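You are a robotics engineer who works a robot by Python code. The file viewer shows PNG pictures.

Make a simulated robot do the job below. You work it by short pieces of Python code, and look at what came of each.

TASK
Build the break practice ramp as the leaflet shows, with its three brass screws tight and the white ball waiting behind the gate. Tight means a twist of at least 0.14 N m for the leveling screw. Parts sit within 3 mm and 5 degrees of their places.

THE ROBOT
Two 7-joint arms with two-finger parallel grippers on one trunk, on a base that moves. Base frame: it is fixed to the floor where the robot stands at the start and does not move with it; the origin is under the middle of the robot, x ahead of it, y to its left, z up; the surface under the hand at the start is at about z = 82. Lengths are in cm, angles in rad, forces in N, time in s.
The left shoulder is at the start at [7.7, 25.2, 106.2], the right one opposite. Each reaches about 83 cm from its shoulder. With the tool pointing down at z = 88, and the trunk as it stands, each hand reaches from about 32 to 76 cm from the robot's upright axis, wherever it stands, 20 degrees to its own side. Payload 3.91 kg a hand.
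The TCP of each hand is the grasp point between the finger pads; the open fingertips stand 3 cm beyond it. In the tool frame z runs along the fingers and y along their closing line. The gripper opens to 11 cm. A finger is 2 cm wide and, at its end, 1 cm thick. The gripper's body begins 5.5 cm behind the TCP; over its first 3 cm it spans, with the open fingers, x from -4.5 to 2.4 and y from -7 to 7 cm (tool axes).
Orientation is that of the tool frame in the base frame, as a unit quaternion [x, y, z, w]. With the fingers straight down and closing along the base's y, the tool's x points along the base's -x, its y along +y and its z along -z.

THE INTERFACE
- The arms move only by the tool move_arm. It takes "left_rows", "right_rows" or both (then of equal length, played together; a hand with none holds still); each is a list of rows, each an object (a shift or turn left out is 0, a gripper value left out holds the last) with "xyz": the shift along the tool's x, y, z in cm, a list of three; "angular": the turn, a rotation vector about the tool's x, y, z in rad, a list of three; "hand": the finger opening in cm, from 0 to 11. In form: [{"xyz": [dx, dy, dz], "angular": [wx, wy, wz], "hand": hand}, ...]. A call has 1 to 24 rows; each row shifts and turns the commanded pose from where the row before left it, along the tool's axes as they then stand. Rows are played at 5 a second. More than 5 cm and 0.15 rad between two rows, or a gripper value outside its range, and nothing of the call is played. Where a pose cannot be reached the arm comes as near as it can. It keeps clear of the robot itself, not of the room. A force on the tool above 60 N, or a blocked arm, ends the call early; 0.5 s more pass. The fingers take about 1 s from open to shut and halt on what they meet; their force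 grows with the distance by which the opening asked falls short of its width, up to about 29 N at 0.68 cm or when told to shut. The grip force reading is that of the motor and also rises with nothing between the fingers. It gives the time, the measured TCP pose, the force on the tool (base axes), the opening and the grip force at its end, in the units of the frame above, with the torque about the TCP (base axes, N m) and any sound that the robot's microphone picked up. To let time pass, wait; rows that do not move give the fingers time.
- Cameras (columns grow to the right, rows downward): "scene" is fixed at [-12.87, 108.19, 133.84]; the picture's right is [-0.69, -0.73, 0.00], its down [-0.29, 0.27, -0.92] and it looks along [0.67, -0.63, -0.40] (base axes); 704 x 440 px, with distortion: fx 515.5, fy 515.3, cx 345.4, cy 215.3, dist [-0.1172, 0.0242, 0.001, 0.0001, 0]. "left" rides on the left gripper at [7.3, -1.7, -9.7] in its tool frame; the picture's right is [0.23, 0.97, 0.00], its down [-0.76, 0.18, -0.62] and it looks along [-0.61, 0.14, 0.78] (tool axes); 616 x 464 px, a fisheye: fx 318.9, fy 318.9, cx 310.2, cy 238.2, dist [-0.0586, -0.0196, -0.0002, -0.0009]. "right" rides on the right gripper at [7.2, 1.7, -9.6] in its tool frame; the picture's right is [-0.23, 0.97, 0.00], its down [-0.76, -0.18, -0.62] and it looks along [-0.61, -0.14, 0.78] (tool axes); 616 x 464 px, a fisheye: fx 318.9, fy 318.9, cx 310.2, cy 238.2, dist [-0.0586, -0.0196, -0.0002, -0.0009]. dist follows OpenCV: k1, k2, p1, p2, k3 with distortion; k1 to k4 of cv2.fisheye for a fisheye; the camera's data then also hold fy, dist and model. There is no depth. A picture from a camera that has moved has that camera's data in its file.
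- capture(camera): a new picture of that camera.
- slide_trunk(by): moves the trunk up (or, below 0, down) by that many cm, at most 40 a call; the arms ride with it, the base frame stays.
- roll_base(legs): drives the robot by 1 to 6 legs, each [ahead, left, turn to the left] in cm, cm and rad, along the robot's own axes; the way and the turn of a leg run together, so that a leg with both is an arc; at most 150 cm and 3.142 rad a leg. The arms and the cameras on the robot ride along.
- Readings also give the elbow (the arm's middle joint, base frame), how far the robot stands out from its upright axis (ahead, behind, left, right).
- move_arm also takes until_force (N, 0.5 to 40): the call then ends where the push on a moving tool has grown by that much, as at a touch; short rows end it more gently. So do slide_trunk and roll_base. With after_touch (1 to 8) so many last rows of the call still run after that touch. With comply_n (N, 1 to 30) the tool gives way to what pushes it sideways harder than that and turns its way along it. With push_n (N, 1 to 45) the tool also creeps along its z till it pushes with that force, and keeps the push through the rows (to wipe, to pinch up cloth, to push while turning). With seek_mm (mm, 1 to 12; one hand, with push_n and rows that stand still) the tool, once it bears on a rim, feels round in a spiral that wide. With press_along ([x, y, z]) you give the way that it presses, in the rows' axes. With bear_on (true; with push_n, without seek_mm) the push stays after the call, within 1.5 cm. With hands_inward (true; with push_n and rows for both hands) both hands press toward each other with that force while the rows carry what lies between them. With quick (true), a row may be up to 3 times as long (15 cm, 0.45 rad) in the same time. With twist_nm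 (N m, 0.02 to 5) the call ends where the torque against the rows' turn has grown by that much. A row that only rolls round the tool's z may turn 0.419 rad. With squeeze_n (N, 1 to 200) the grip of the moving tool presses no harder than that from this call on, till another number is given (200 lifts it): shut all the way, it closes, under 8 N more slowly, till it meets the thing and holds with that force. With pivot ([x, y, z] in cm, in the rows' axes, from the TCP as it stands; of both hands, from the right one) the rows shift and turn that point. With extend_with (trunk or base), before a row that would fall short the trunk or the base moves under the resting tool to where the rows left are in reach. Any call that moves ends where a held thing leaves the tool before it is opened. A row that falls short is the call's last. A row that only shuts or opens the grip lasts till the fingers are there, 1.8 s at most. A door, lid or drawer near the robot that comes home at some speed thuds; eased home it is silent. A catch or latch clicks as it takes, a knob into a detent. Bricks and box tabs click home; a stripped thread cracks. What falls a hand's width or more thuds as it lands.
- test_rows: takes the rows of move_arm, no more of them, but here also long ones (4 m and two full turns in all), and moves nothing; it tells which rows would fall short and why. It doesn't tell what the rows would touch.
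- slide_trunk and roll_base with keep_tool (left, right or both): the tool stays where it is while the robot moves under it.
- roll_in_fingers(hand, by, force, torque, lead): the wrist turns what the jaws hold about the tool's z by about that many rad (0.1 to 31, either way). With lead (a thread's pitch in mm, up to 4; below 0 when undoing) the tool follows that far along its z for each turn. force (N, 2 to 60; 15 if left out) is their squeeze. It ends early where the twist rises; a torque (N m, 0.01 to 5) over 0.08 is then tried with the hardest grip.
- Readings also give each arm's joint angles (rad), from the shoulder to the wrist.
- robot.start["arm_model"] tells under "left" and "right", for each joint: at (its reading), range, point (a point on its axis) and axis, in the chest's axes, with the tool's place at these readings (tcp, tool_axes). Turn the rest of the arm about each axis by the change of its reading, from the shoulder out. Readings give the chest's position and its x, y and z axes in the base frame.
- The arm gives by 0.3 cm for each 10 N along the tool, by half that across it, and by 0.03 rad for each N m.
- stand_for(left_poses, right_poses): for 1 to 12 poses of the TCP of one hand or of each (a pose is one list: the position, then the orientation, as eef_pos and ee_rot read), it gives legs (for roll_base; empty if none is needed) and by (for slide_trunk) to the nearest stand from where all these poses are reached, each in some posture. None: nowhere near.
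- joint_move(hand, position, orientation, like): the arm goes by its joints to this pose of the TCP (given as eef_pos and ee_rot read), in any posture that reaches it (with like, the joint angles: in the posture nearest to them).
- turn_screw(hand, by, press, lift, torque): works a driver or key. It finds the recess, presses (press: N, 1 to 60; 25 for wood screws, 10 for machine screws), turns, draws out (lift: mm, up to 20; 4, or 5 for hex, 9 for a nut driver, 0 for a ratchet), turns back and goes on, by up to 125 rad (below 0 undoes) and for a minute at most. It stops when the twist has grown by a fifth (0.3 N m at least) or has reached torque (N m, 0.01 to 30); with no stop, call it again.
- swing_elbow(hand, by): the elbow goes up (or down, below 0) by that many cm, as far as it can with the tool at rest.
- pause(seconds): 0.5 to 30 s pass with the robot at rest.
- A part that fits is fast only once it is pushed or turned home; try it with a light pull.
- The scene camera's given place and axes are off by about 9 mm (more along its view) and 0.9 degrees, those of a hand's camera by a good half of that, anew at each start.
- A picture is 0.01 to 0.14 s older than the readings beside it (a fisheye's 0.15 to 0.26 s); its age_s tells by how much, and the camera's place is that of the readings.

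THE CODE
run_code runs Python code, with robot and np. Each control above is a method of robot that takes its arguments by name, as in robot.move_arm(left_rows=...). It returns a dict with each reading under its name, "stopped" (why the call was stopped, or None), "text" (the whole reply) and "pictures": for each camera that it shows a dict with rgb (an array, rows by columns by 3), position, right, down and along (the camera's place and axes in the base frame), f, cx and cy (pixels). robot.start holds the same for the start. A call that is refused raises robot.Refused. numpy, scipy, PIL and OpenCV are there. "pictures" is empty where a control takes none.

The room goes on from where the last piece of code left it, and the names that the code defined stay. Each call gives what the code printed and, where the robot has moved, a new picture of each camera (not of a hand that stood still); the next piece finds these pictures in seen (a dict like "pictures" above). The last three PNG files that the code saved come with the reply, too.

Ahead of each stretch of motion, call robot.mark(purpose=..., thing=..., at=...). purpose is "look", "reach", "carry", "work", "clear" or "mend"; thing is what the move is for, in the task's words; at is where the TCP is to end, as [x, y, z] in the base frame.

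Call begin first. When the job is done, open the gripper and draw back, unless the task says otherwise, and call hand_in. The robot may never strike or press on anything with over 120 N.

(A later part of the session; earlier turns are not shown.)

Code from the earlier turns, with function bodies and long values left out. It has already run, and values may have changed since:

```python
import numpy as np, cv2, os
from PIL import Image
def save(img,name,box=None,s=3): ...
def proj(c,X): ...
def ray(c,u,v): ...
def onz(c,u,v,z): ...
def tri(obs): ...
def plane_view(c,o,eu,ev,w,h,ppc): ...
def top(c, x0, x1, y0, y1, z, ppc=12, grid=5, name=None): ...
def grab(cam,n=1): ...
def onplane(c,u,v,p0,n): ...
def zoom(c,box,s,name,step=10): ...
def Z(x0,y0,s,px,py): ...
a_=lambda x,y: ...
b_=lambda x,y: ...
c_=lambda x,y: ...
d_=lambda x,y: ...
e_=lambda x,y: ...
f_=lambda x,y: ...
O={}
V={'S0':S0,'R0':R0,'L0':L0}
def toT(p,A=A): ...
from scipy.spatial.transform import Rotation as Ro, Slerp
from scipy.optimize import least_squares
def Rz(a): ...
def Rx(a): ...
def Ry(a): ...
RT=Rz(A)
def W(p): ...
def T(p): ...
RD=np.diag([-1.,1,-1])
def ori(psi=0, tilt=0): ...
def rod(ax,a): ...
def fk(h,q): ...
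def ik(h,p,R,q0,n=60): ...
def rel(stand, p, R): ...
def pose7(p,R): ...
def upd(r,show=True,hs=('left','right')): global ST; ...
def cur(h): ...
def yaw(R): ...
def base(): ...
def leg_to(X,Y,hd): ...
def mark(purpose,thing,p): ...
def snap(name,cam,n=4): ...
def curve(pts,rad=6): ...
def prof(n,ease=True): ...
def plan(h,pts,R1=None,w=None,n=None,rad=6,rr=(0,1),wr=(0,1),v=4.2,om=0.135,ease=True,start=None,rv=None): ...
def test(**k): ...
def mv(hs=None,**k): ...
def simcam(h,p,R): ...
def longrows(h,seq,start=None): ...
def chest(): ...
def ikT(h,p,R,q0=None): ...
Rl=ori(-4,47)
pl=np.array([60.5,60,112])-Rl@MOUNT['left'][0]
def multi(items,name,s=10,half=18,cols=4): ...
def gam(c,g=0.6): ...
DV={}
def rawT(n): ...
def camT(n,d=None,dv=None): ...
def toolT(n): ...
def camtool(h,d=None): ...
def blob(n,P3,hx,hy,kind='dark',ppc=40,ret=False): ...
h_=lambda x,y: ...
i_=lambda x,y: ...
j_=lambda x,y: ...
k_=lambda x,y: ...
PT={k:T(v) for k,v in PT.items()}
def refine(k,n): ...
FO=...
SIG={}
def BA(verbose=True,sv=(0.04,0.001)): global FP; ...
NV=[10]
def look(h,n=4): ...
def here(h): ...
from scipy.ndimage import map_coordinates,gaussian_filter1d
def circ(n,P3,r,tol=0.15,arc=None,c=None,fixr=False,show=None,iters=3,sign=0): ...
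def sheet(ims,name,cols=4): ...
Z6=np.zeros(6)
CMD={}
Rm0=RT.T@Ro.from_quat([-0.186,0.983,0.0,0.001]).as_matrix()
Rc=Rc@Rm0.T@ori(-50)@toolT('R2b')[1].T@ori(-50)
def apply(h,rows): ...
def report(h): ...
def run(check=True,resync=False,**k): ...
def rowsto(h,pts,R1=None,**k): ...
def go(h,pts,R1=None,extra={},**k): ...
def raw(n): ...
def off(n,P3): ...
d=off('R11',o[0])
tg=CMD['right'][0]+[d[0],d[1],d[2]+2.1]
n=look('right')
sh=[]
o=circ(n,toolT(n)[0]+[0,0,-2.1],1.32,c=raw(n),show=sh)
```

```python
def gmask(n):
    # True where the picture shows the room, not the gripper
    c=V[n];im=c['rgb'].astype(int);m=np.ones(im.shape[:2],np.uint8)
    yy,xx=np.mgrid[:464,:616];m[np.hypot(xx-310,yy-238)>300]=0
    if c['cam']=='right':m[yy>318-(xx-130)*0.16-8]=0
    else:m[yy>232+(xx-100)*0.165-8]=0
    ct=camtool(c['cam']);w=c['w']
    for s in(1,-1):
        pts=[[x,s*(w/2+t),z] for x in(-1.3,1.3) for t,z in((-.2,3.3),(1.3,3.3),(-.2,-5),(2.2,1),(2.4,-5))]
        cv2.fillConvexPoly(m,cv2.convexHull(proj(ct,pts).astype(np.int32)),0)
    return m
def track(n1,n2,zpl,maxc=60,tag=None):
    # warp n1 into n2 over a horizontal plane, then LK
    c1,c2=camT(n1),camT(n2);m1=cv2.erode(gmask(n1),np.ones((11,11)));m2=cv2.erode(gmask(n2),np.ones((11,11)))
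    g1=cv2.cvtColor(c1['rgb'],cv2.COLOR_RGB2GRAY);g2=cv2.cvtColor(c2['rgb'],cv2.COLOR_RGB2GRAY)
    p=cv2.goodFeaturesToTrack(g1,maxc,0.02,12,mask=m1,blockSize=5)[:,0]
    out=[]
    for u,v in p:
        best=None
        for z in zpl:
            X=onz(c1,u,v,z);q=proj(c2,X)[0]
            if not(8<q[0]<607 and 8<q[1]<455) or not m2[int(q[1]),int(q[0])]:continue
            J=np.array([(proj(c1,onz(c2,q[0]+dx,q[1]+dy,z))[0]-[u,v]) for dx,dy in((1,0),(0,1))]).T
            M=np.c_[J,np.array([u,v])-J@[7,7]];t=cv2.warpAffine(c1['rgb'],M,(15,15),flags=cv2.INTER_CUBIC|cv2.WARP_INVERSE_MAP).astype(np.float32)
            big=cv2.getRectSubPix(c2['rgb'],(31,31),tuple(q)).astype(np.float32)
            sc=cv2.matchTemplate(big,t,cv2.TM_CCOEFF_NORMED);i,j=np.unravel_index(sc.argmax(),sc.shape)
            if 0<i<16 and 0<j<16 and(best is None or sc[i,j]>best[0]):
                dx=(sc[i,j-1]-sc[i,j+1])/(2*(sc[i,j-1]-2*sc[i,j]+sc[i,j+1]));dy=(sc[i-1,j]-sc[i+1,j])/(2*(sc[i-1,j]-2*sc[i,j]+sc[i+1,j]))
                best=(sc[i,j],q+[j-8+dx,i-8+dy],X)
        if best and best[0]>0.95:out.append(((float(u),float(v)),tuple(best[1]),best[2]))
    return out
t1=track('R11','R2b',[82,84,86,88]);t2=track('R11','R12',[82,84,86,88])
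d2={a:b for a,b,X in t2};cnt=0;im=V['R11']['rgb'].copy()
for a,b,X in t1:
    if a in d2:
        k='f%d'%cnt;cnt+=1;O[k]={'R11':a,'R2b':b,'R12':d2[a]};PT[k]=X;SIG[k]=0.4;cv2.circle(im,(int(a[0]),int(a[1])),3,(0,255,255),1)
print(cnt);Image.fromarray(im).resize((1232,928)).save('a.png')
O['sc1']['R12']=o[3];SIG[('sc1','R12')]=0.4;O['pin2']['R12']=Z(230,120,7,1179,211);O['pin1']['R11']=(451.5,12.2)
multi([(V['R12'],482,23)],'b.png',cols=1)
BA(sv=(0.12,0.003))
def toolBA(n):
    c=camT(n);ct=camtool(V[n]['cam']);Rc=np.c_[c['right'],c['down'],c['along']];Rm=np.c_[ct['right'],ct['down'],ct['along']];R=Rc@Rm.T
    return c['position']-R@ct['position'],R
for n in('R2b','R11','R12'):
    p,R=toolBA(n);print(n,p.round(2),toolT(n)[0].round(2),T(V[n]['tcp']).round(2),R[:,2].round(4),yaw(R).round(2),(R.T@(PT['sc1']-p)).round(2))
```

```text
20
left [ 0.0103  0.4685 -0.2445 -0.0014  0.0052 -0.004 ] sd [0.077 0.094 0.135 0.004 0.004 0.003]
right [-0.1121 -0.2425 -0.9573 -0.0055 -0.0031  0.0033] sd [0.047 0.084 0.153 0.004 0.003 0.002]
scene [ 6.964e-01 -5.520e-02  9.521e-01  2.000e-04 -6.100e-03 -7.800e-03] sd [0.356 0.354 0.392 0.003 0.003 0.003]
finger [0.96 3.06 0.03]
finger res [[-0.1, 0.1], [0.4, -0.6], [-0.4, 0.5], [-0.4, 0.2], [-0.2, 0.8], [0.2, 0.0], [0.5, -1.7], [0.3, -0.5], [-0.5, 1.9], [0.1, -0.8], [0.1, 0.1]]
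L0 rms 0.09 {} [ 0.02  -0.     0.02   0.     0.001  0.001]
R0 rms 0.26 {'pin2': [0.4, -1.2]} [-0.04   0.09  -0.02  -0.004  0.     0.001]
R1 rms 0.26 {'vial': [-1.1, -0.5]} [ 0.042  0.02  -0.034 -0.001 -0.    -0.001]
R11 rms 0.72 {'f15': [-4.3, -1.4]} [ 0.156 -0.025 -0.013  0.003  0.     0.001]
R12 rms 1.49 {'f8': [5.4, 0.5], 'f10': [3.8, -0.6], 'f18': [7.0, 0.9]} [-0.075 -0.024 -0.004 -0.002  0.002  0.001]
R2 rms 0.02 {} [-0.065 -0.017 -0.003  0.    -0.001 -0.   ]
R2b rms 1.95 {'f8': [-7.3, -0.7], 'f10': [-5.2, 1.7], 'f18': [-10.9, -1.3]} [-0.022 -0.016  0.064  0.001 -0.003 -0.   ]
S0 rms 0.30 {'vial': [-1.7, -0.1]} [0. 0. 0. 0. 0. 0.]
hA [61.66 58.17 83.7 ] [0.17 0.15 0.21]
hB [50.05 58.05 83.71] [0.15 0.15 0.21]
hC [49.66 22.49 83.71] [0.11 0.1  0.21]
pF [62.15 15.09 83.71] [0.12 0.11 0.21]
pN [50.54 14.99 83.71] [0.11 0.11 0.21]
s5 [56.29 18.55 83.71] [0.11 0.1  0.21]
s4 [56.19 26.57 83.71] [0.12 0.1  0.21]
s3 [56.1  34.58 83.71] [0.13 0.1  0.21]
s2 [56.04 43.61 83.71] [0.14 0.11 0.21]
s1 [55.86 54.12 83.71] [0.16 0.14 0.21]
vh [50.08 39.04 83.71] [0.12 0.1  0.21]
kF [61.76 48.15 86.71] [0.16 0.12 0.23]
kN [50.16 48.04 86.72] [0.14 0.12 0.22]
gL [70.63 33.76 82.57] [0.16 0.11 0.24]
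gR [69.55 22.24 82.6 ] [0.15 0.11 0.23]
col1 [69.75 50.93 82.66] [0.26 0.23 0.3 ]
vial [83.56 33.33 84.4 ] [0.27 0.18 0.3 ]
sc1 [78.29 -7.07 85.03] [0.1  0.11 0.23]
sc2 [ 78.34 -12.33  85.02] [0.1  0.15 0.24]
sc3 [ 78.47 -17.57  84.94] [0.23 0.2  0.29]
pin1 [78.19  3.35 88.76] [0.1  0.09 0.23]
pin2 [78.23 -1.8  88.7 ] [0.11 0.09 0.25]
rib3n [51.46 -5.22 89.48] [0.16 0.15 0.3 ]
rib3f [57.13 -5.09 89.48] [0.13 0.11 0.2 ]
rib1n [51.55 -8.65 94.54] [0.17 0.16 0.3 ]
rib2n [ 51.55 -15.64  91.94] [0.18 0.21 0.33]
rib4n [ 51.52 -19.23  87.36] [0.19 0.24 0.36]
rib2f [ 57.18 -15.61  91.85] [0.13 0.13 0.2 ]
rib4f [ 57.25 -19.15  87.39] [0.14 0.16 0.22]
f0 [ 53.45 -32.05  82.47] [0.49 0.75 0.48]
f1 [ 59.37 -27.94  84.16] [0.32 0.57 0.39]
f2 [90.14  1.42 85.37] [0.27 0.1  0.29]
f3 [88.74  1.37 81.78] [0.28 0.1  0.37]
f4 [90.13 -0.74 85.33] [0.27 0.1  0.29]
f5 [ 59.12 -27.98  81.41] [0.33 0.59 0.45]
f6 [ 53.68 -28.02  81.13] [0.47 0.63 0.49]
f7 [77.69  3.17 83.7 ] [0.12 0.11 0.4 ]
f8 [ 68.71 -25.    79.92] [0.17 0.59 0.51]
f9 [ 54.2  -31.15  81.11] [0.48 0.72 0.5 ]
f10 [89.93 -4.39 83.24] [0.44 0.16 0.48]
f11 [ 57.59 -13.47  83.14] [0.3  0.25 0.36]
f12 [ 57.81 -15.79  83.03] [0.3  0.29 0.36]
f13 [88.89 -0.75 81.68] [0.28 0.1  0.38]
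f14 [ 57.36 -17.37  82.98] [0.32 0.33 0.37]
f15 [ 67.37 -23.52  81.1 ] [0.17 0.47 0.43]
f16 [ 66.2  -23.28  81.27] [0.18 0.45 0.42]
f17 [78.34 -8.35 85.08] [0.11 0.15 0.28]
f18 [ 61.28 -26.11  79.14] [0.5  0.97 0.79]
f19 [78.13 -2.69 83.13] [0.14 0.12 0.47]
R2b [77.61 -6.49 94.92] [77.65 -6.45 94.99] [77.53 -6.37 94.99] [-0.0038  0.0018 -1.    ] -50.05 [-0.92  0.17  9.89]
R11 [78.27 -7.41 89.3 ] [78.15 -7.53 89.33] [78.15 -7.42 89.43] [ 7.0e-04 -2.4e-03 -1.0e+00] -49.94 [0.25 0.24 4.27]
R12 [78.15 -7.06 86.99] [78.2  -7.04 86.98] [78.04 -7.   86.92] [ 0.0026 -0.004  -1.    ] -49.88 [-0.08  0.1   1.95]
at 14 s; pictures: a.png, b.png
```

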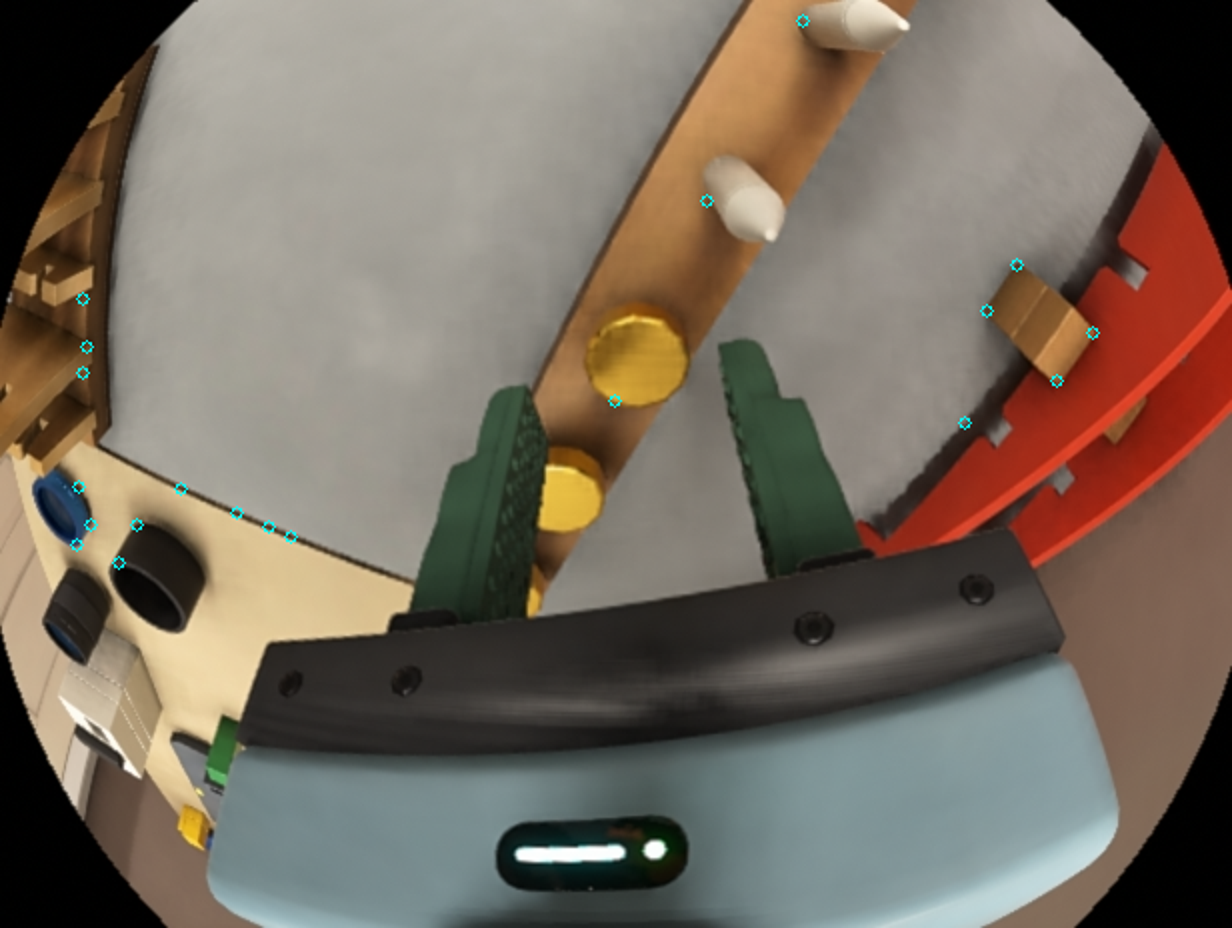

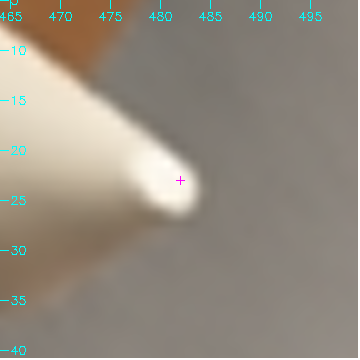

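```python
for k in('f8','f10','f15','f16','f18','f7','f19','f17','f1','f5','f0','f6','f9'):O.pop(k);PT.pop(k)
O['pin1']['R12']=(481,22.8)
FO+=[('right',3.64,1,1,Z(230,120,7,833,375)),('right',3.64,1,-1,Z(230,120,7,303,487))]
BA(False,sv=(0.1,0.003))
run(right_rows=[{'hand':0}],check=False)
n=look('right');print(n)
def inhand(n,z,r,P0=(0,0),**k):
    # circle seen in the tool frame; returned in tool axes
    c=camtool(V[n]['cam']);c['rgb']=V[n]['rgb']
    for a in('position','right','down','along'):c[a]=RD@c[a]
    o=circ(n,RD@np.array([P0[0],P0[1],z]),r,c=c,**k);return RD@o[0],o[1],o[2]
sh=[];print(inhand(n,1.95,1.32,show=sh,arc=[(-60,60),(120,240)]));sheet(sh,'b.png',1)
zoom(V[n],(230,120,410,270),7,'a.png')
```

```text
t 15.0 stopped: None
  right T [78.07 -6.96 86.93] yaw -50.0 z [ 0.001 -0.003 -1.   ] F [ 0.2 -0.   0. ] M [ 0.01  0.01 -0.03] w 2.66 g 28.9 q [ 2.22  1.13 -1.72  1.16 -1.51  1.52 -2.03] el [ 48. -12. 107.]
  | right joints allow a turn about the tool's z of: [5.061, -0.873]
  seen [78.23 -6.99 87.  ] cmd [78.39 -7.14 87.09] d [-0.16  0.14 -0.09] eef d [-0.32  0.18 -0.16] rot d [-0.0031 -0.0001  0.0018]
R13
(array([-0.09903533, -0.07187427,  1.95      ]), np.float64(1.311127230385968), np.float64(0.02483830190396341))
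at 15 s; pictures: scene, right, b.png, a.png
```

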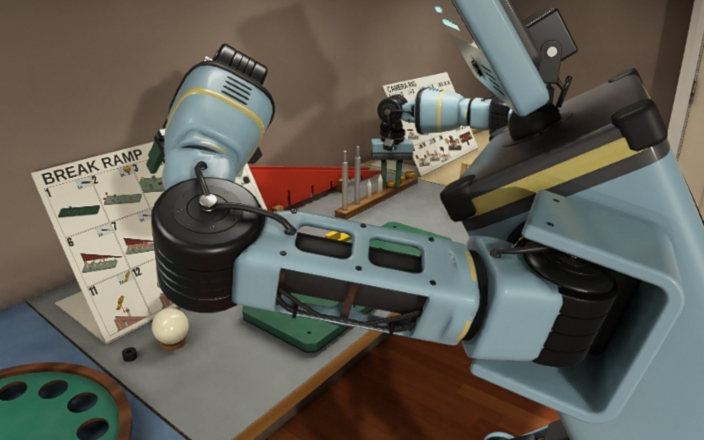

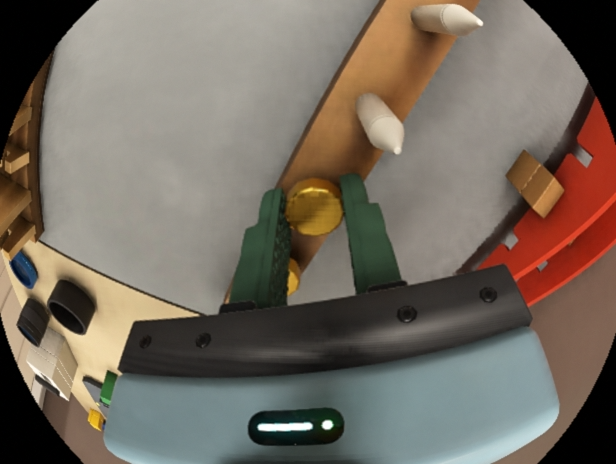

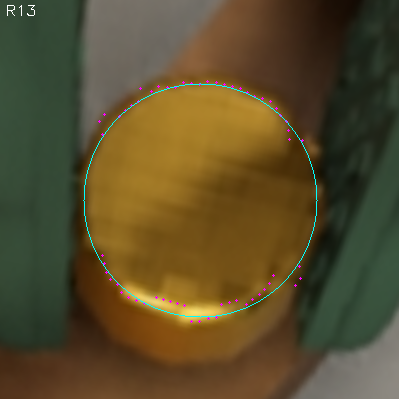

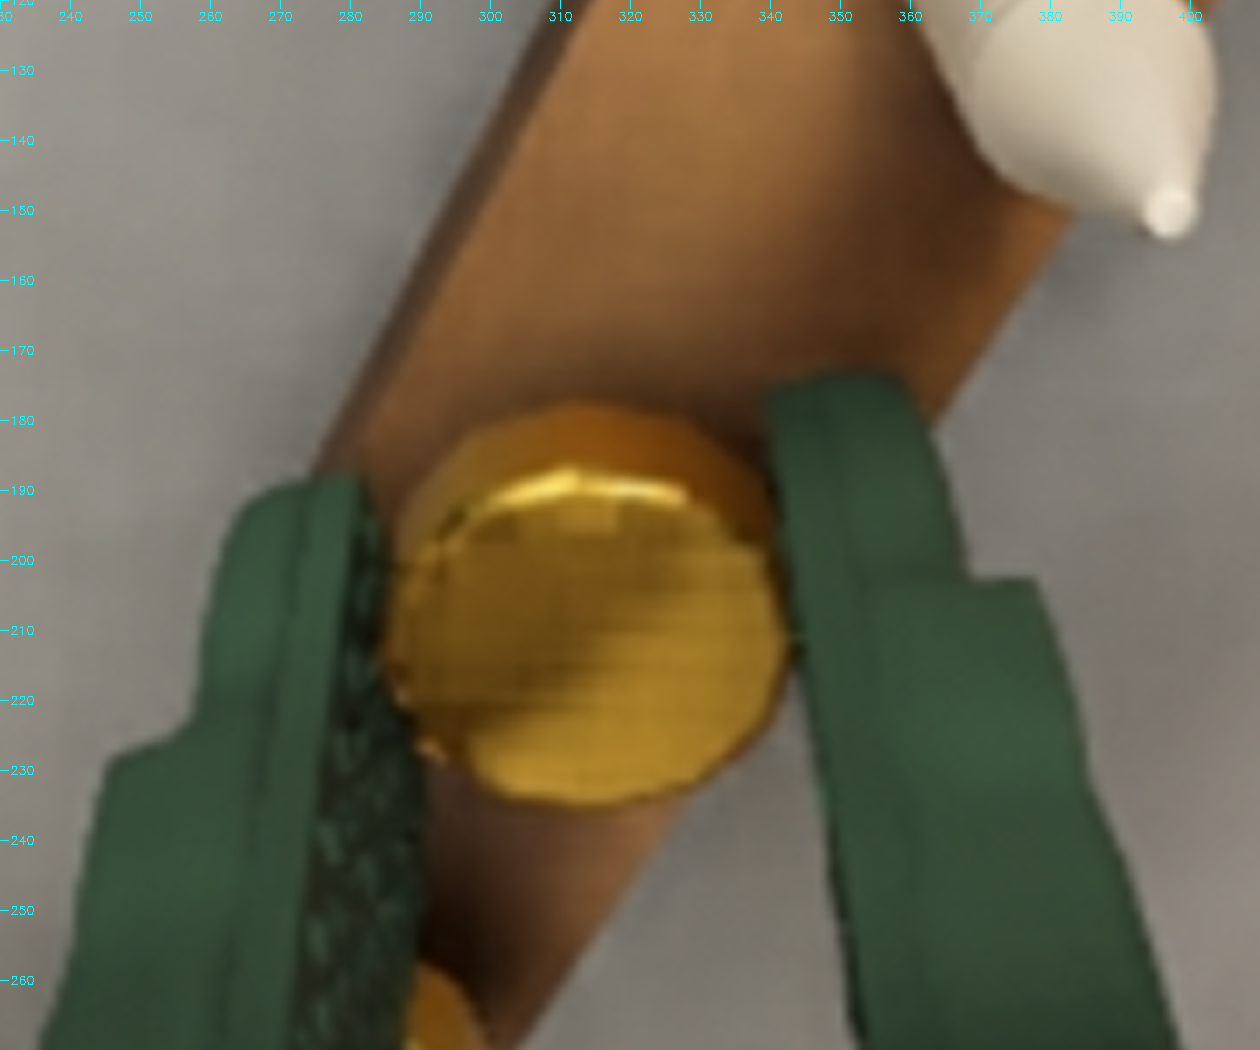

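```python
def simT(h,p,R):
    ct=camtool(h);c=dict(ct);c['position']=np.array(p,float)+R@ct['position']
    for a in('right','down','along'):c[a]=R@ct[a]
    return c
Ro_=ori(-72,42);po=np.array([44,90,95.])-Ro_@camtool('left')['position'];print(po,po+Ro_[:,2]*3)
c=simT('left',po,Ro_)
for k in('hA','hB','hC','s1','s3','s5','vh','kF','kN','col1','vial'):print(k,proj(c,PT[k])[0].round(),proj(c,PT[k]+[0,0,10])[0].round())
print(ikT('left',po,Ro_));print(ikT('right',PT['hA']+[0,0,7],ori(10)))
p0=CMD['right'][0]
lift=rowsto('right',[p0+[0,0,3]],v=1.2);print(len(lift))
hA=PT['hA']
rR=plan('right',[p0+[-1,0,19],[63,18,106],[hA[0]-1,hA[1]-3,100],[hA[0],hA[1],91.5]],ori(10),start=(p0+[0,0,3],CMD['right'][1]),rad=[9,12,8],v=4.8)
print(len(rR[0]));print(np.array([p for p,R in rR[1]]).round(0).tolist())
rL=rowsto('left',[[58,76,108],po],Ro_,rad=12);print(len(rL))
test(left_rows=rL)
```

```text
[49.2621829  78.82886068 92.08429147] [49.88250109 76.91971761 89.854857  ]
hA [329. 201.] [316. 284.]
hB [236. 173.] [216. 265.]
hC [193. 219.] [183. 265.]
s1 [272. 194.] [257. 275.]
s3 [234. 218.] [224. 272.]
s5 [218. 228.] [210. 271.]
vh [207. 205.] [194. 266.]
kF [291. 233.] [279. 302.]
kN [213. 215.] [199. 288.]
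col1 [350. 217.] [341. 283.]
vial [354. 252.] [347. 297.]
(array([ 1.65,  1.37, -1.02,  1.87,  2.14, -1.28, -1.08]), np.float64(0.0), np.float64(0.64), array([ 15.,  95., 103.]))
(array([ 2.25, -0.16, -1.64,  1.05, -1.42,  1.55, -1.89]), np.float64(0.0), np.float64(0.24), array([ 54.,  28., 110.]))
3
21
[[78.0, -7.0, 91.0], [78.0, -7.0, 94.0], [78.0, -7.0, 98.0], [77.0, -6.0, 103.0], [75.0, -3.0, 105.0], [73.0, 1.0, 106.0], [70.0, 5.0, 106.0], [68.0, 9.0, 106.0], [66.0, 13.0, 106.0], [64.0, 18.0, 106.0], [63.0, 22.0, 105.0], [63.0, 27.0, 105.0], [62.0, 31.0, 104.0], [62.0, 36.0, 103.0], [62.0, 41.0, 102.0], [61.0, 45.0, 102.0], [61.0, 50.0, 101.0], [61.0, 54.0, 98.0], [61.0, 57.0, 95.0], [62.0, 58.0, 93.0], [62.0, 58.0, 92.0]]
12
every row is in reach
at 15 s; pictures: scene
```

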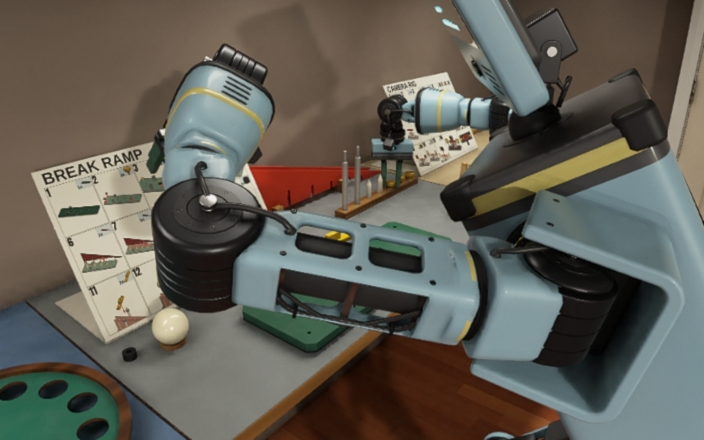

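```python
def pad(rows,n):return rows+[{} for _ in range(n-len(rows))]
def liftcarry(h,dz,nl,pts,R1,**k):
    p0,R0=CMD[h]
    fr=np.cumsum(np.arange(1,nl+1));fr=np.diff(np.r_[0,fr/fr[-1]])
    rows=[{'xyz':[float(x) for x in R0.T@[0,0,dz*f]]} for f in fr]
    r2,ps=plan(h,pts,R1,start=(p0+[0,0,dz],R0),**k)
    return rows+r2,ps
Ro_=ori(-79,50);po=np.array([45,91,95.])-Ro_@camtool('left')['position'];print(po)
rR,ps=liftcarry('right',2.6,3,[p0+[0,0,9],[64,6,97],[61.5,50,96],[hA[0],hA[1],95],[hA[0],hA[1],91]],ori(10),rad=[5,8,6,3],v=4.8)
print(len(rR),np.array([p for p,R in ps]).round(0).tolist())
rL=pad(rowsto('left',[[58,76,108],po],Ro_,rad=12,n=14),len(rR))
mark('carry','brass screw',[hA[0],hA[1],88])
run(left_rows=rL,right_rows=rR)
nR=look('right');nL=look('left');print(nR,nL)
zoom(V[nR],(200,60,440,270),5,'a.png');zoom(V[nL],(200,110,440,280),6,'b.png')
```

```text
[48.91621959 78.98952765 93.81760546]
22 [[78.0, -7.0, 91.0], [78.0, -7.0, 94.0], [75.0, -4.0, 96.0], [72.0, -1.0, 96.0], [69.0, 2.0, 97.0], [66.0, 6.0, 97.0], [64.0, 10.0, 97.0], [63.0, 15.0, 97.0], [63.0, 20.0, 97.0], [63.0, 24.0, 97.0], [63.0, 29.0, 96.0], [62.0, 34.0, 96.0], [62.0, 39.0, 96.0], [62.0, 43.0, 96.0], [62.0, 48.0, 96.0], [62.0, 53.0, 96.0], [62.0, 57.0, 95.0], [62.0, 58.0, 92.0], [62.0, 58.0, 91.0]]
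t 19.8 stopped: None
  left T [49.03 78.9  93.69] yaw -79.0 z [ 0.147 -0.753 -0.642] F [-0.7 -0.9  0.2] M [ 0.03 -0.   -0.01] w 10.99 g 0.1 q [ 1.68  1.35 -1.05  1.78  2.32 -1.36 -1.26] el [ 16.  95. 104.]
  right T [61.3  58.32 91.05] yaw 10.0 z [-0.004 -0.    -1.   ] F [ 0.3  0.5 -1. ] M [ 0.02 -0.02  0.  ] w 2.66 g 29.0 q [ 2.26 -0.16 -1.64  1.05 -1.42  1.55 -1.88] el [ 54.  28. 110.]
  | left joints allow a turn about the tool's z of: [1.745, -4.363]
  | right joints allow a turn about the tool's z of: [3.84, -1.047]
  seen [48.97 78.72 93.77] cmd [48.92 78.99 93.82] d [ 0.05 -0.27 -0.04] eef d [ 0.11 -0.09 -0.13] rot d [0.0004 0.0011 0.0016]
  seen [61.41 58.3  90.9 ] cmd [61.64 58.17 91.  ] d [-0.23  0.12 -0.1 ] eef d [-0.34  0.15  0.05] rot d [-0.0009  0.0022  0.0005]
R14 L15
at 20 s; pictures: scene, right, left, a.png, b.png
```

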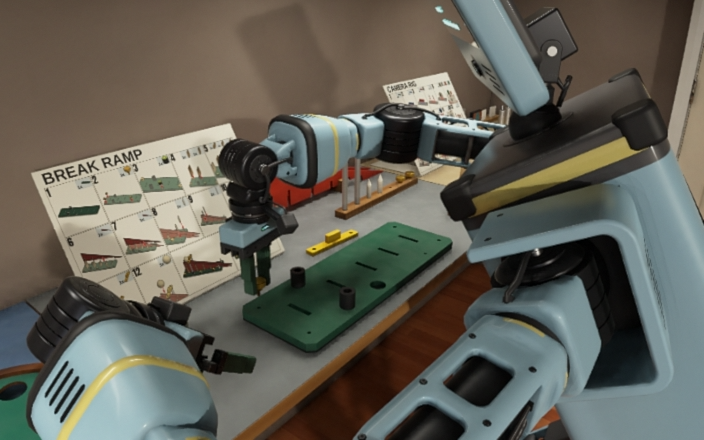

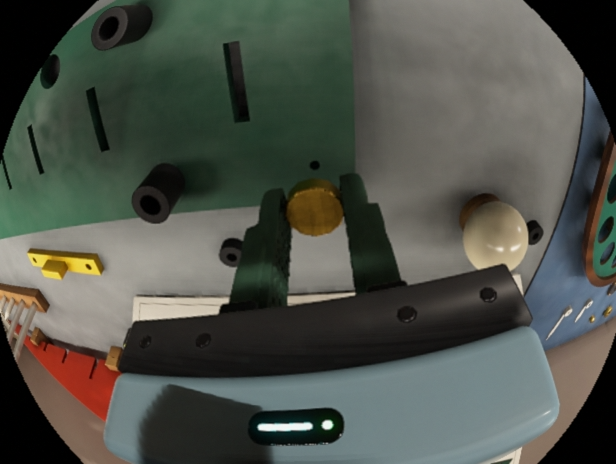

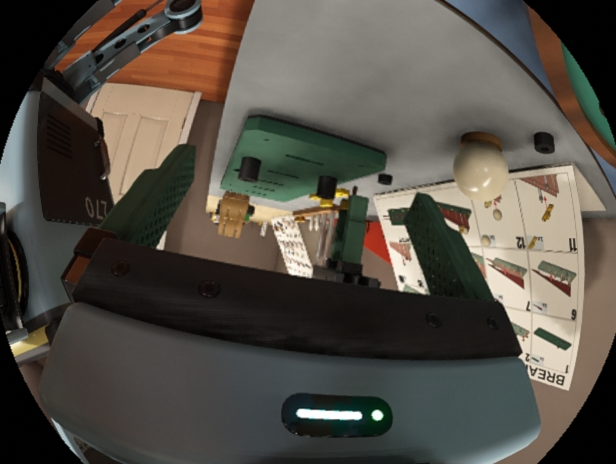

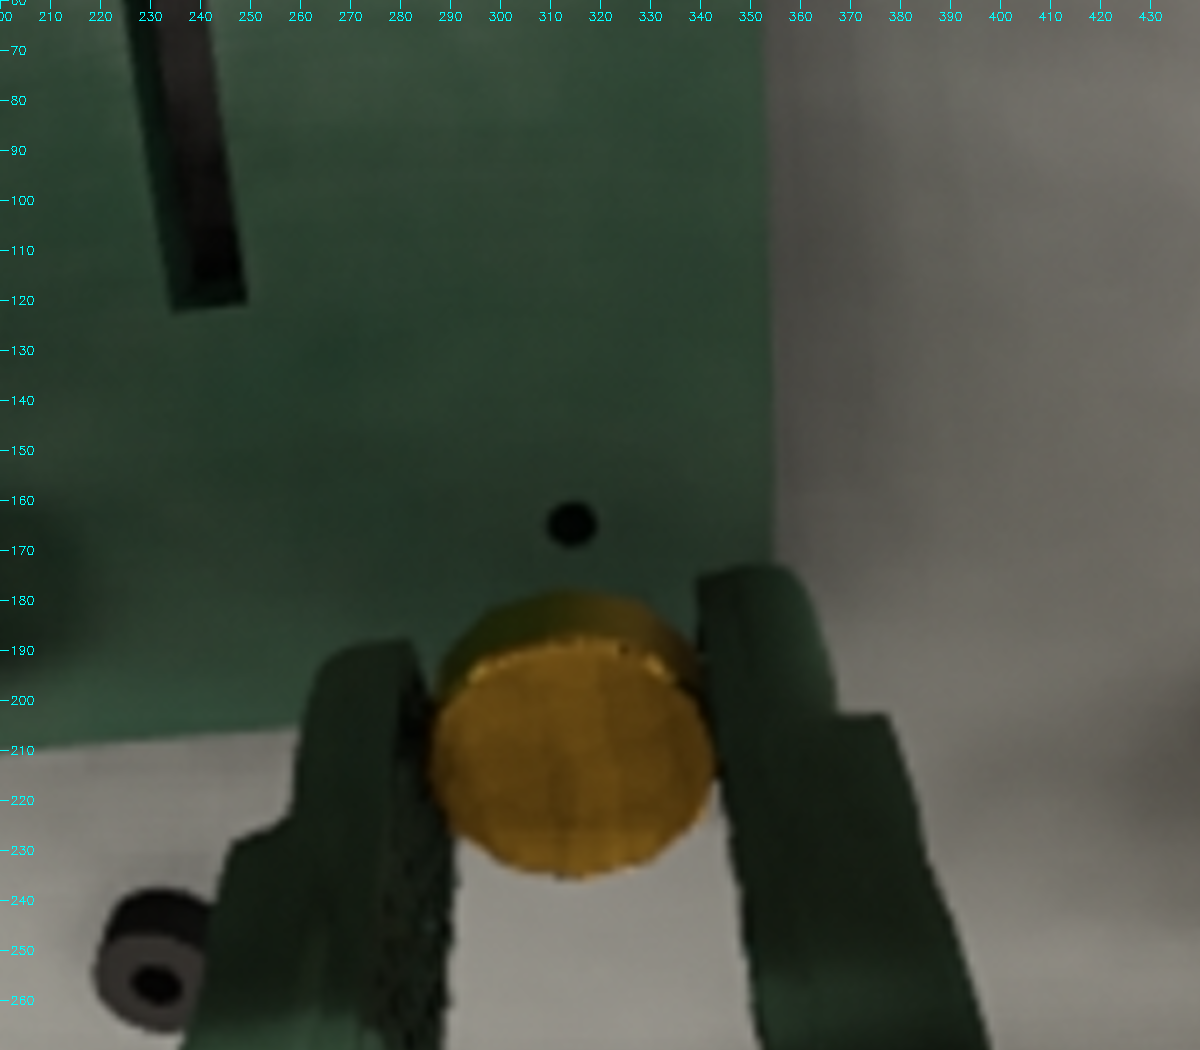

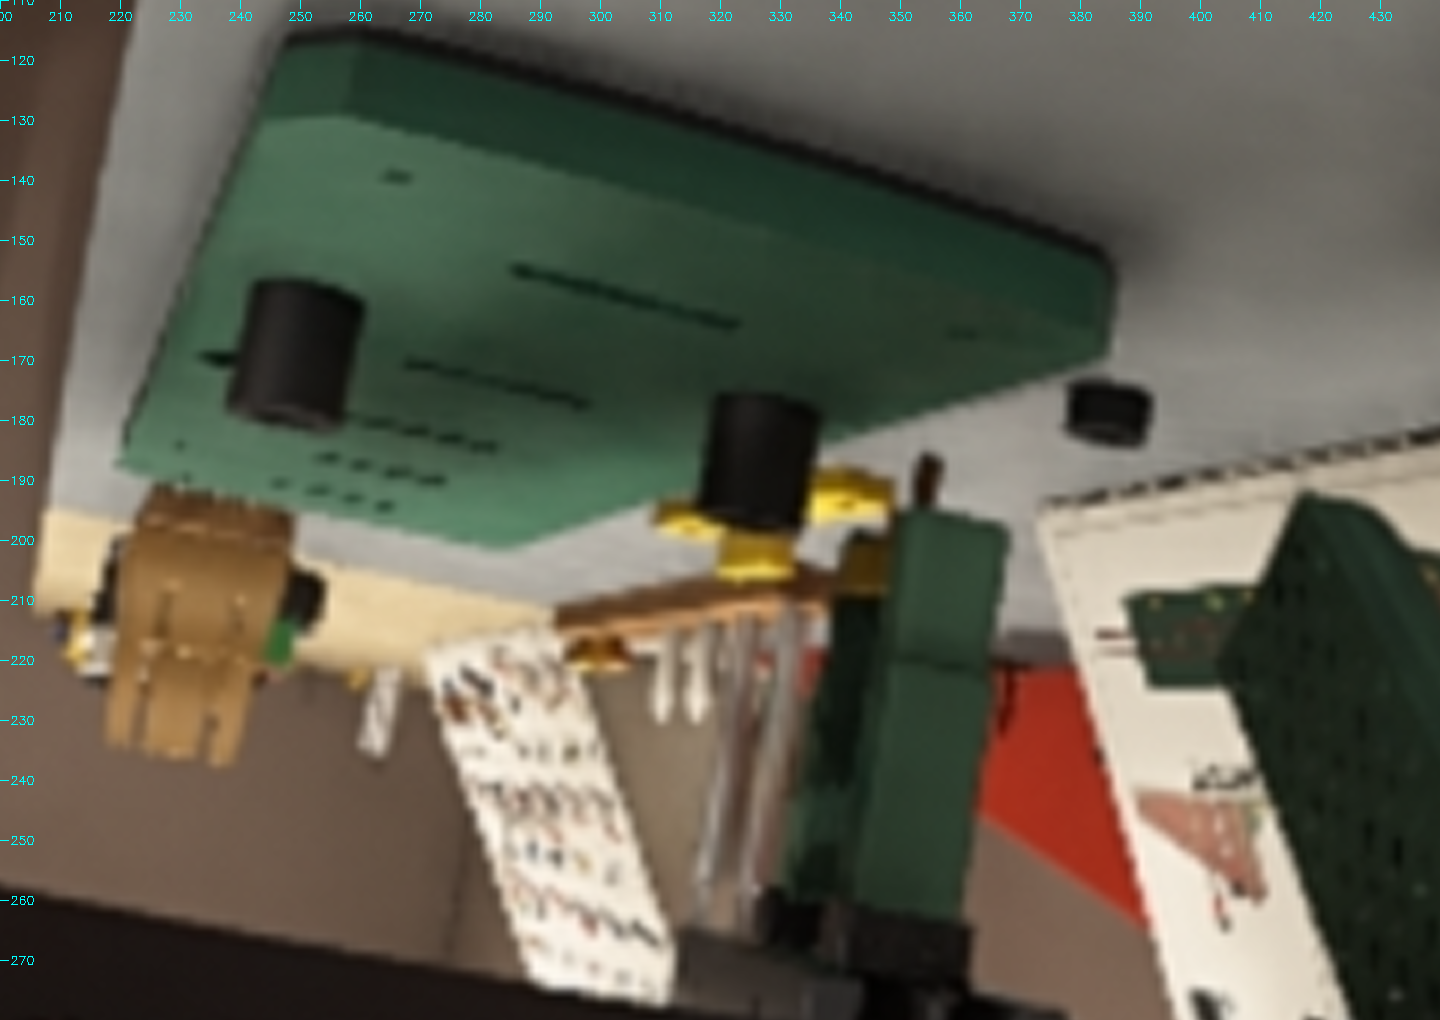

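```python
def auto(n,keys,show=True,name='c.png'):
    m=gmask(n);items=[]
    for k in keys:
        c=camT(n);uv=proj(c,PT[k])[0]
        if not(6<uv[0]<610 and 6<uv[1]<458) or not m[int(uv[1]),int(uv[0])]:continue
        P3=PT[k]
        try:
            if k in('hA','hB','hC','pF','pN'):q=blob(n,P3,1.0,1.0)
            elif k in('s1','s2','s3','s4','s5'):q=blob(n,P3,3.5,1.3,'slot')
            elif k=='vh':q=blob(n,P3,2.1,2.1,'slot')
            elif k in('kF','kN'):q=circ(n,blob(n,P3,1.0,1.0,ret=True)[0],0.72,0.12,sign=1)[3]
            elif k in('gL','gR'):q=blob(n,P3,0.8,0.8,'yellowhole')
            elif k in('col1','col2'):q=blob(n,P3,0.7,0.7)
        except Exception as e:print(k,e);continue
        if q is None:continue
        O.setdefault(k,{})[n]=q;items.append((gam(V[n]),*q,k))
    if show and items:multi(items,name,s=5,half=30,cols=5)
auto('R14',['hA','s1','s2','s3','s4','vh','kF','kN','gL','gR','col1'])
l_=lambda x,y:Z(200,110,6,x,y)
O['hB']['L15']=l_(397,177);O['hA']['L15']=l_(962,332);O['s1']['L15']=l_(630,298);SIG[('s1','L15')]=1;SIG[('hA','L15')]=0.8
O['pin1']['L15']=l_(695,724);O['pin2']['L15']=l_(660,723)
auto('L1',['hB','s1','s2','s3','s4','kF','kN','gL','gR','vh'],name='b.png')
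BA(sv=(0.1,0.003))
```

```text
left [-0.0372  0.4995 -0.3753 -0.0015  0.0084 -0.0042] sd [0.052 0.077 0.105 0.003 0.003 0.002]
right [-0.1312 -0.1872 -1.1471 -0.0047 -0.0029  0.0038] sd [0.04  0.075 0.115 0.003 0.002 0.002]
scene [ 0.7259 -0.3422  0.9605 -0.0011 -0.0061 -0.0087] sd [0.282 0.299 0.325 0.003 0.002 0.003]
finger [0.97 3.02 0.07]
finger res [[-0.2, 0.1], [0.4, -0.7], [0.1, 0.5], [0.1, 0.1], [0.4, 0.7], [0.1, 0.1], [0.5, -1.7], [0.2, -0.5], [-0.6, 1.9], [-0.0, -0.6], [-0.1, 0.2], [-0.4, 0.1], [-0.6, -0.1]]
L0 rms 0.11 {} [-0.003  0.018  0.011 -0.    -0.     0.001]
L1 rms 1.00 {'gR': [-0.9, 3.9]} [ 0.066 -0.058  0.007  0.002  0.001 -0.001]
L15 rms 0.19 {} [ 0.088 -0.061 -0.016  0.     0.003  0.001]
R0 rms 0.26 {'pin2': [0.4, -1.1]} [ 0.007  0.08  -0.002 -0.004  0.     0.   ]
R1 rms 0.29 {'vial': [-1.1, -0.5]} [ 0.042  0.027 -0.002 -0.001  0.001 -0.002]
R11 rms 0.11 {} [ 0.168 -0.057 -0.02   0.001 -0.     0.001]
R12 rms 0.15 {} [-0.06   0.004  0.006  0.001 -0.     0.001]
R14 rms 0.21 {} [-0.112  0.067 -0.122 -0.    -0.002  0.002]
R2 rms 0.03 {} [-0.062 -0.012 -0.002  0.    -0.001 -0.   ]
R2b rms 0.10 {} [-0.076 -0.021  0.052  0.    -0.     0.   ]
S0 rms 0.30 {'vial': [-1.8, -0.2]} [0. 0. 0. 0. 0. 0.]
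hA [61.52 58.18 83.93] [0.09 0.08 0.12]
hB [49.98 58.03 83.94] [0.08 0.08 0.12]
hC [49.59 22.54 83.94] [0.08 0.08 0.12]
pF [62.06 15.16 83.93] [0.09 0.09 0.12]
pN [50.47 15.05 83.93] [0.09 0.09 0.12]
s5 [56.22 18.61 83.93] [0.08 0.09 0.12]
s4 [56.11 26.62 83.94] [0.08 0.08 0.12]
s3 [56.03 34.6  83.93] [0.08 0.08 0.12]
s2 [55.93 43.62 83.93] [0.08 0.07 0.12]
s1 [55.85 54.11 83.93] [0.08 0.07 0.12]
vh [50.02 39.06 83.94] [0.08 0.08 0.12]
kF [61.66 48.18 86.92] [0.09 0.08 0.14]
kN [50.09 48.05 86.97] [0.08 0.07 0.13]
gL [70.54 33.81 82.77] [0.11 0.1  0.16]
gR [69.45 22.28 82.76] [0.1  0.1  0.16]
col1 [69.66 50.95 82.88] [0.22 0.21 0.24]
vial [83.47 33.38 84.59] [0.24 0.16 0.25]
sc1 [78.25 -7.02 85.17] [0.08 0.09 0.18]
sc2 [ 78.3  -12.28  85.16] [0.09 0.13 0.19]
sc3 [ 78.41 -17.5   85.09] [0.22 0.18 0.25]
pin1 [78.14  3.43 88.9 ] [0.08 0.08 0.17]
pin2 [78.18 -1.74 88.85] [0.09 0.08 0.2 ]
rib3n [51.39 -5.15 89.67] [0.15 0.13 0.26]
rib3f [57.09 -5.03 89.63] [0.12 0.09 0.16]
rib1n [51.49 -8.58 94.72] [0.16 0.14 0.27]
rib2n [ 51.49 -15.56  92.12] [0.18 0.2  0.3 ]
rib4n [ 51.46 -19.14  87.54] [0.18 0.23 0.33]
rib2f [ 57.13 -15.55  91.98] [0.12 0.12 0.17]
rib4f [ 57.21 -19.09  87.5 ] [0.13 0.14 0.2 ]
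f2 [90.27  1.5  85.38] [0.25 0.08 0.26]
f3 [88.92  1.46 81.67] [0.27 0.09 0.35]
f4 [90.27 -0.69 85.32] [0.25 0.08 0.26]
f11 [ 57.69 -13.25  83.48] [0.29 0.24 0.33]
f12 [ 57.9  -15.56  83.37] [0.29 0.28 0.33]
f13 [89.07 -0.7  81.55] [0.27 0.08 0.35]
f14 [ 57.46 -17.12  83.32] [0.3  0.31 0.34]
at 20 s; pictures: c.png, b.png
```

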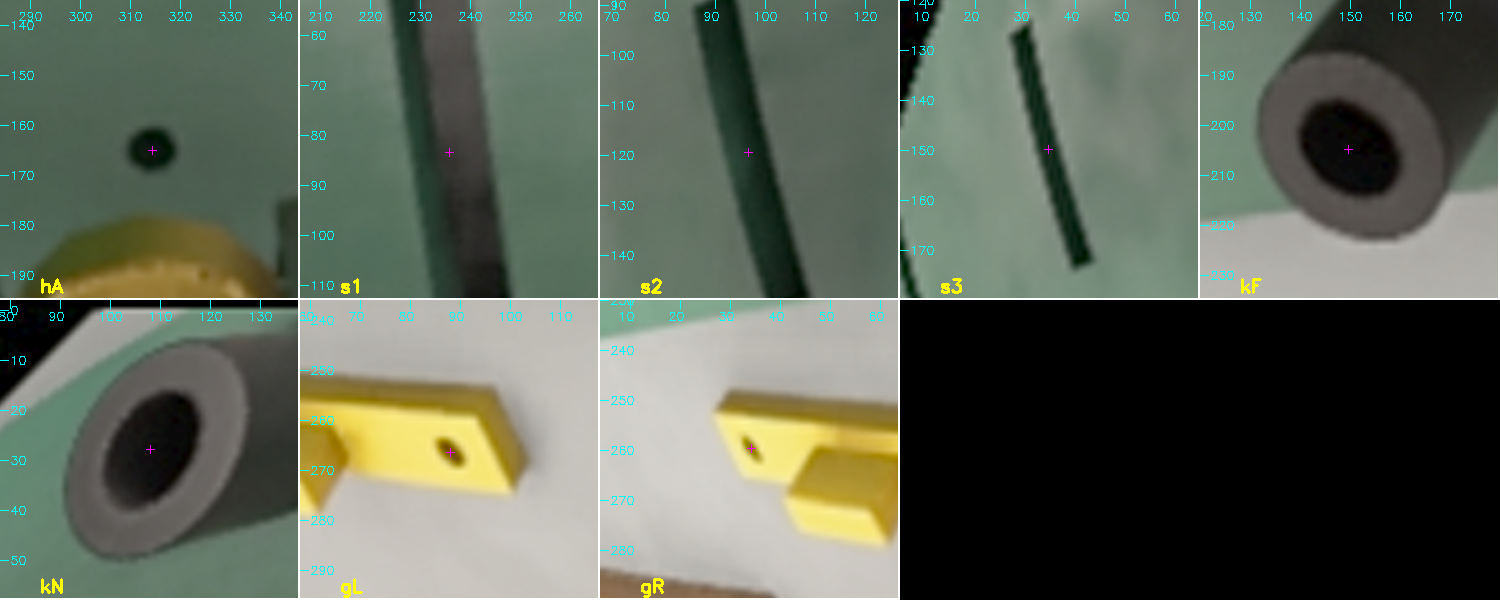

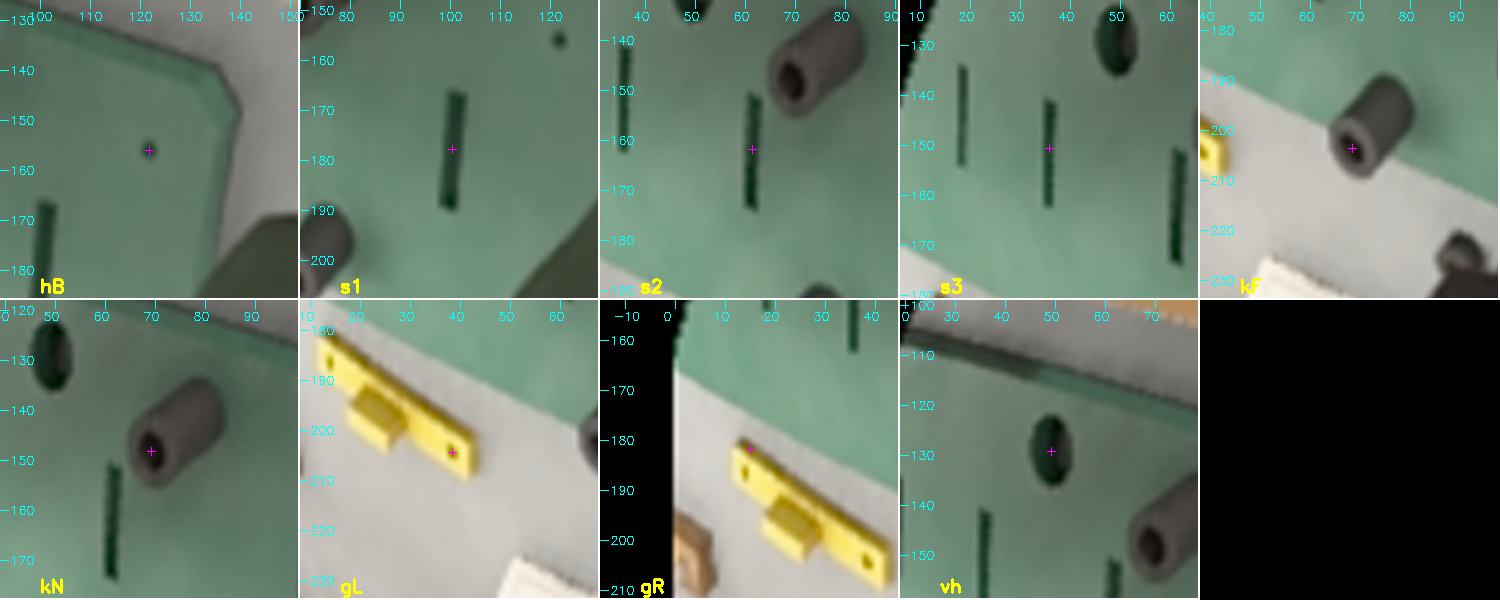

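```python
O['gR'].pop('L1');BA(False,sv=(0.1,0.003))
p,R=toolBA('R14');print('tool',p.round(2),R[:,2].round(4),yaw(R),'cmd',CMD['right'][0].round(2))
print('hole in tool',(R.T@(PT['hA']-p)).round(2))
sh=[];ih=inhand('R14',1.85,1.32,show=sh);print(ih)
for z in(1.7,2.0):print(inhand('R14',z,1.32))
def online(c,uv,p0,d):
    r=ray(c,*uv);M=np.c_[d,-r];t=np.linalg.lstsq(M,c['position']-p0,rcond=None)[0]
    return t[0],c['position']+r*t[1]-(p0+d*t[0])
ax=p+R@[ih[0][0],ih[0][1],0]
for nm,uv in(('tip',l_(930,457)),('shank',l_(923,503))):print(nm,online(camT('L15'),uv,ax,R[:,2]))
def side(n,P3,w=8,h=8,ppc=60,name=None,c=None):
    c=camT(n) if c is None else c;d=np.array(P3,float)-c['position'];d[2]=0;d/=np.linalg.norm(d);eu=np.array([d[1],-d[0],0])
    im=plane_view(c,np.array(P3)-eu*w/2+[0,0,h/2],eu,[0,0,-1],w,h,ppc).copy()
    im=(255*(im/255.)**0.7).astype(np.uint8)
    for z in np.arange(np.ceil(P3[2]-h/2),P3[2]+h/2):
        r=int((P3[2]+h/2-z)*ppc);cv2.line(im,(0,r),(10,r),(0,255,255),1);cv2.putText(im,'%d'%z,(12,r+4),0,.45,(0,255,255),1)
    for r in range(0,im.shape[0],12):cv2.circle(im,(int(w/2*ppc),r),0,(255,0,255),-1)
    if name:Image.fromarray(im).save(name)
    return im
side('L15',PT['hA']+[0,0,3],10,10,80,'a.png');sheet(sh,'b.png',1)
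```

```text
tool [61.37 58.18 91.03] [-0.0017 -0.0015 -1.    ] 9.90704650226809 cmd [61.64 58.17 91.  ]
hole in tool [-0.14  0.    7.1 ]
(array([-0.11386262, -0.05283336,  1.85      ]), np.float64(1.3392327386463758), np.float64(0.021958947327252787))
(array([-0.01535635, -0.03236844,  1.7       ]), np.float64(1.3232461946904115), np.float64(0.02159408276566066))
(array([-0.21469329, -0.0737988 ,  2.        ]), np.float64(1.3561300979139483), np.float64(0.01931211972016178))
tip (np.float64(4.451063648580612), array([-0.19210266, -0.09553445,  0.00047611]))
shank (np.float64(3.51510931413507), array([-0.18979991, -0.09440585,  0.00047043]))
at 20 s; pictures: a.png, b.png
```

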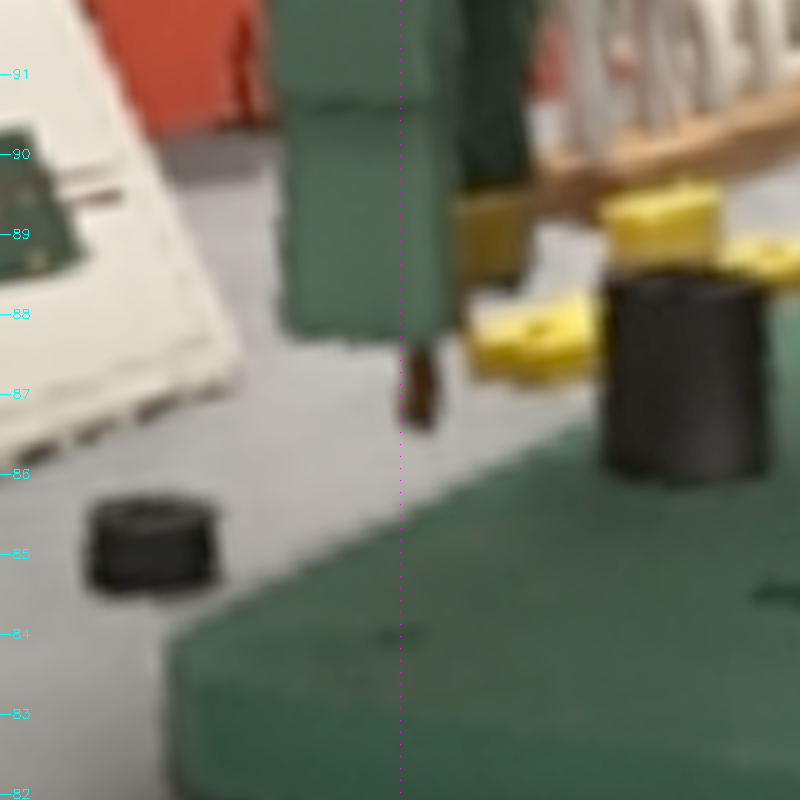

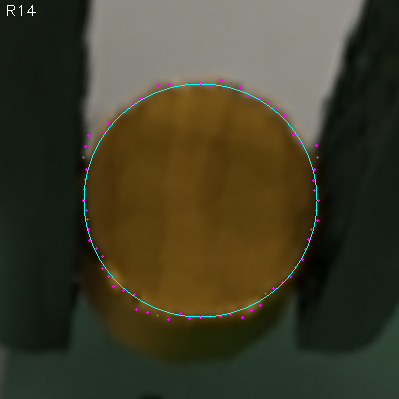

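```python
tg=CMD['right'][0]+[0.2,0.04,-2.15]
go('right',[tg],v=0.8)
nR=look('right');nL=look('left');print(nR,nL)
DV[nL]=DV['L15'].copy()
auto(nR,['s1','s2','s3','kF','kN','gL','gR'],show=False)
def pnp(n,keys=None,sv=(0.12,0.003)):
    keys=[k for k in O if n in O[k] and k in PT] if keys is None else keys
    X=np.array([PT[k] for k in keys]);uv=np.array([O[k][n] for k in keys])
    f=lambda x:np.r_[((proj(camT(n,dv=x),X)-uv)/0.35).ravel(),x/([sv[0]]*3+[sv[1]]*3)]
    r=least_squares(f,np.zeros(6),loss='soft_l1',f_scale=2.,x_scale=[.1]*3+[.003]*3);DV[n]=r.x
    p,R=toolBA(n);print('pnp',n,keys,'rms %.2f'%(np.sqrt((r.fun[:-6]**2).mean())*.35),'tool',p.round(2),'z',R[:,2].round(4),'yaw %.2f'%yaw(R),'raw',toolT(n)[0].round(2));return p,R
p,R=pnp(nR);print('hole in tool',(R.T@(PT['hA']-p)).round(2))
side(nL,PT['hA']+[0,0,1.5],7,6,120,'a.png');zoom(gam(V[nR]),(250,130,390,260),6,'b.png')
```

```text
t 20.7 stopped: None
  right T [61.4  58.24 88.7 ] yaw 10.0 z [-0.002 -0.002 -1.   ] F [ 0.3 -0.1 -0.5] M [-0.02  0.01  0.02] w 2.66 g 28.9 q [ 2.22 -0.16 -1.66  1.06 -1.44  1.52 -1.88] el [ 54.  28. 109.]
  | right joints allow a turn about the tool's z of: [4.538, -1.047]
  seen [61.55 58.18 88.59] cmd [61.84 58.21 88.85] d [-0.29 -0.03 -0.26] eef d [-0.44  0.03 -0.15] rot d [-0.0017  0.0023 -0.0002]
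R16 L17
pnp R16 ['s2', 's1', 'kF', 'gL', 'gR'] rms 0.24 tool [61.46 58.06 89.06] z [-0.0028 -0.0033 -1.    ] yaw 10.19 raw [61.55 58.18 88.59]
hole in tool [-0.09  0.15  5.13]
at 21 s; pictures: scene, right, a.png, b.png
```

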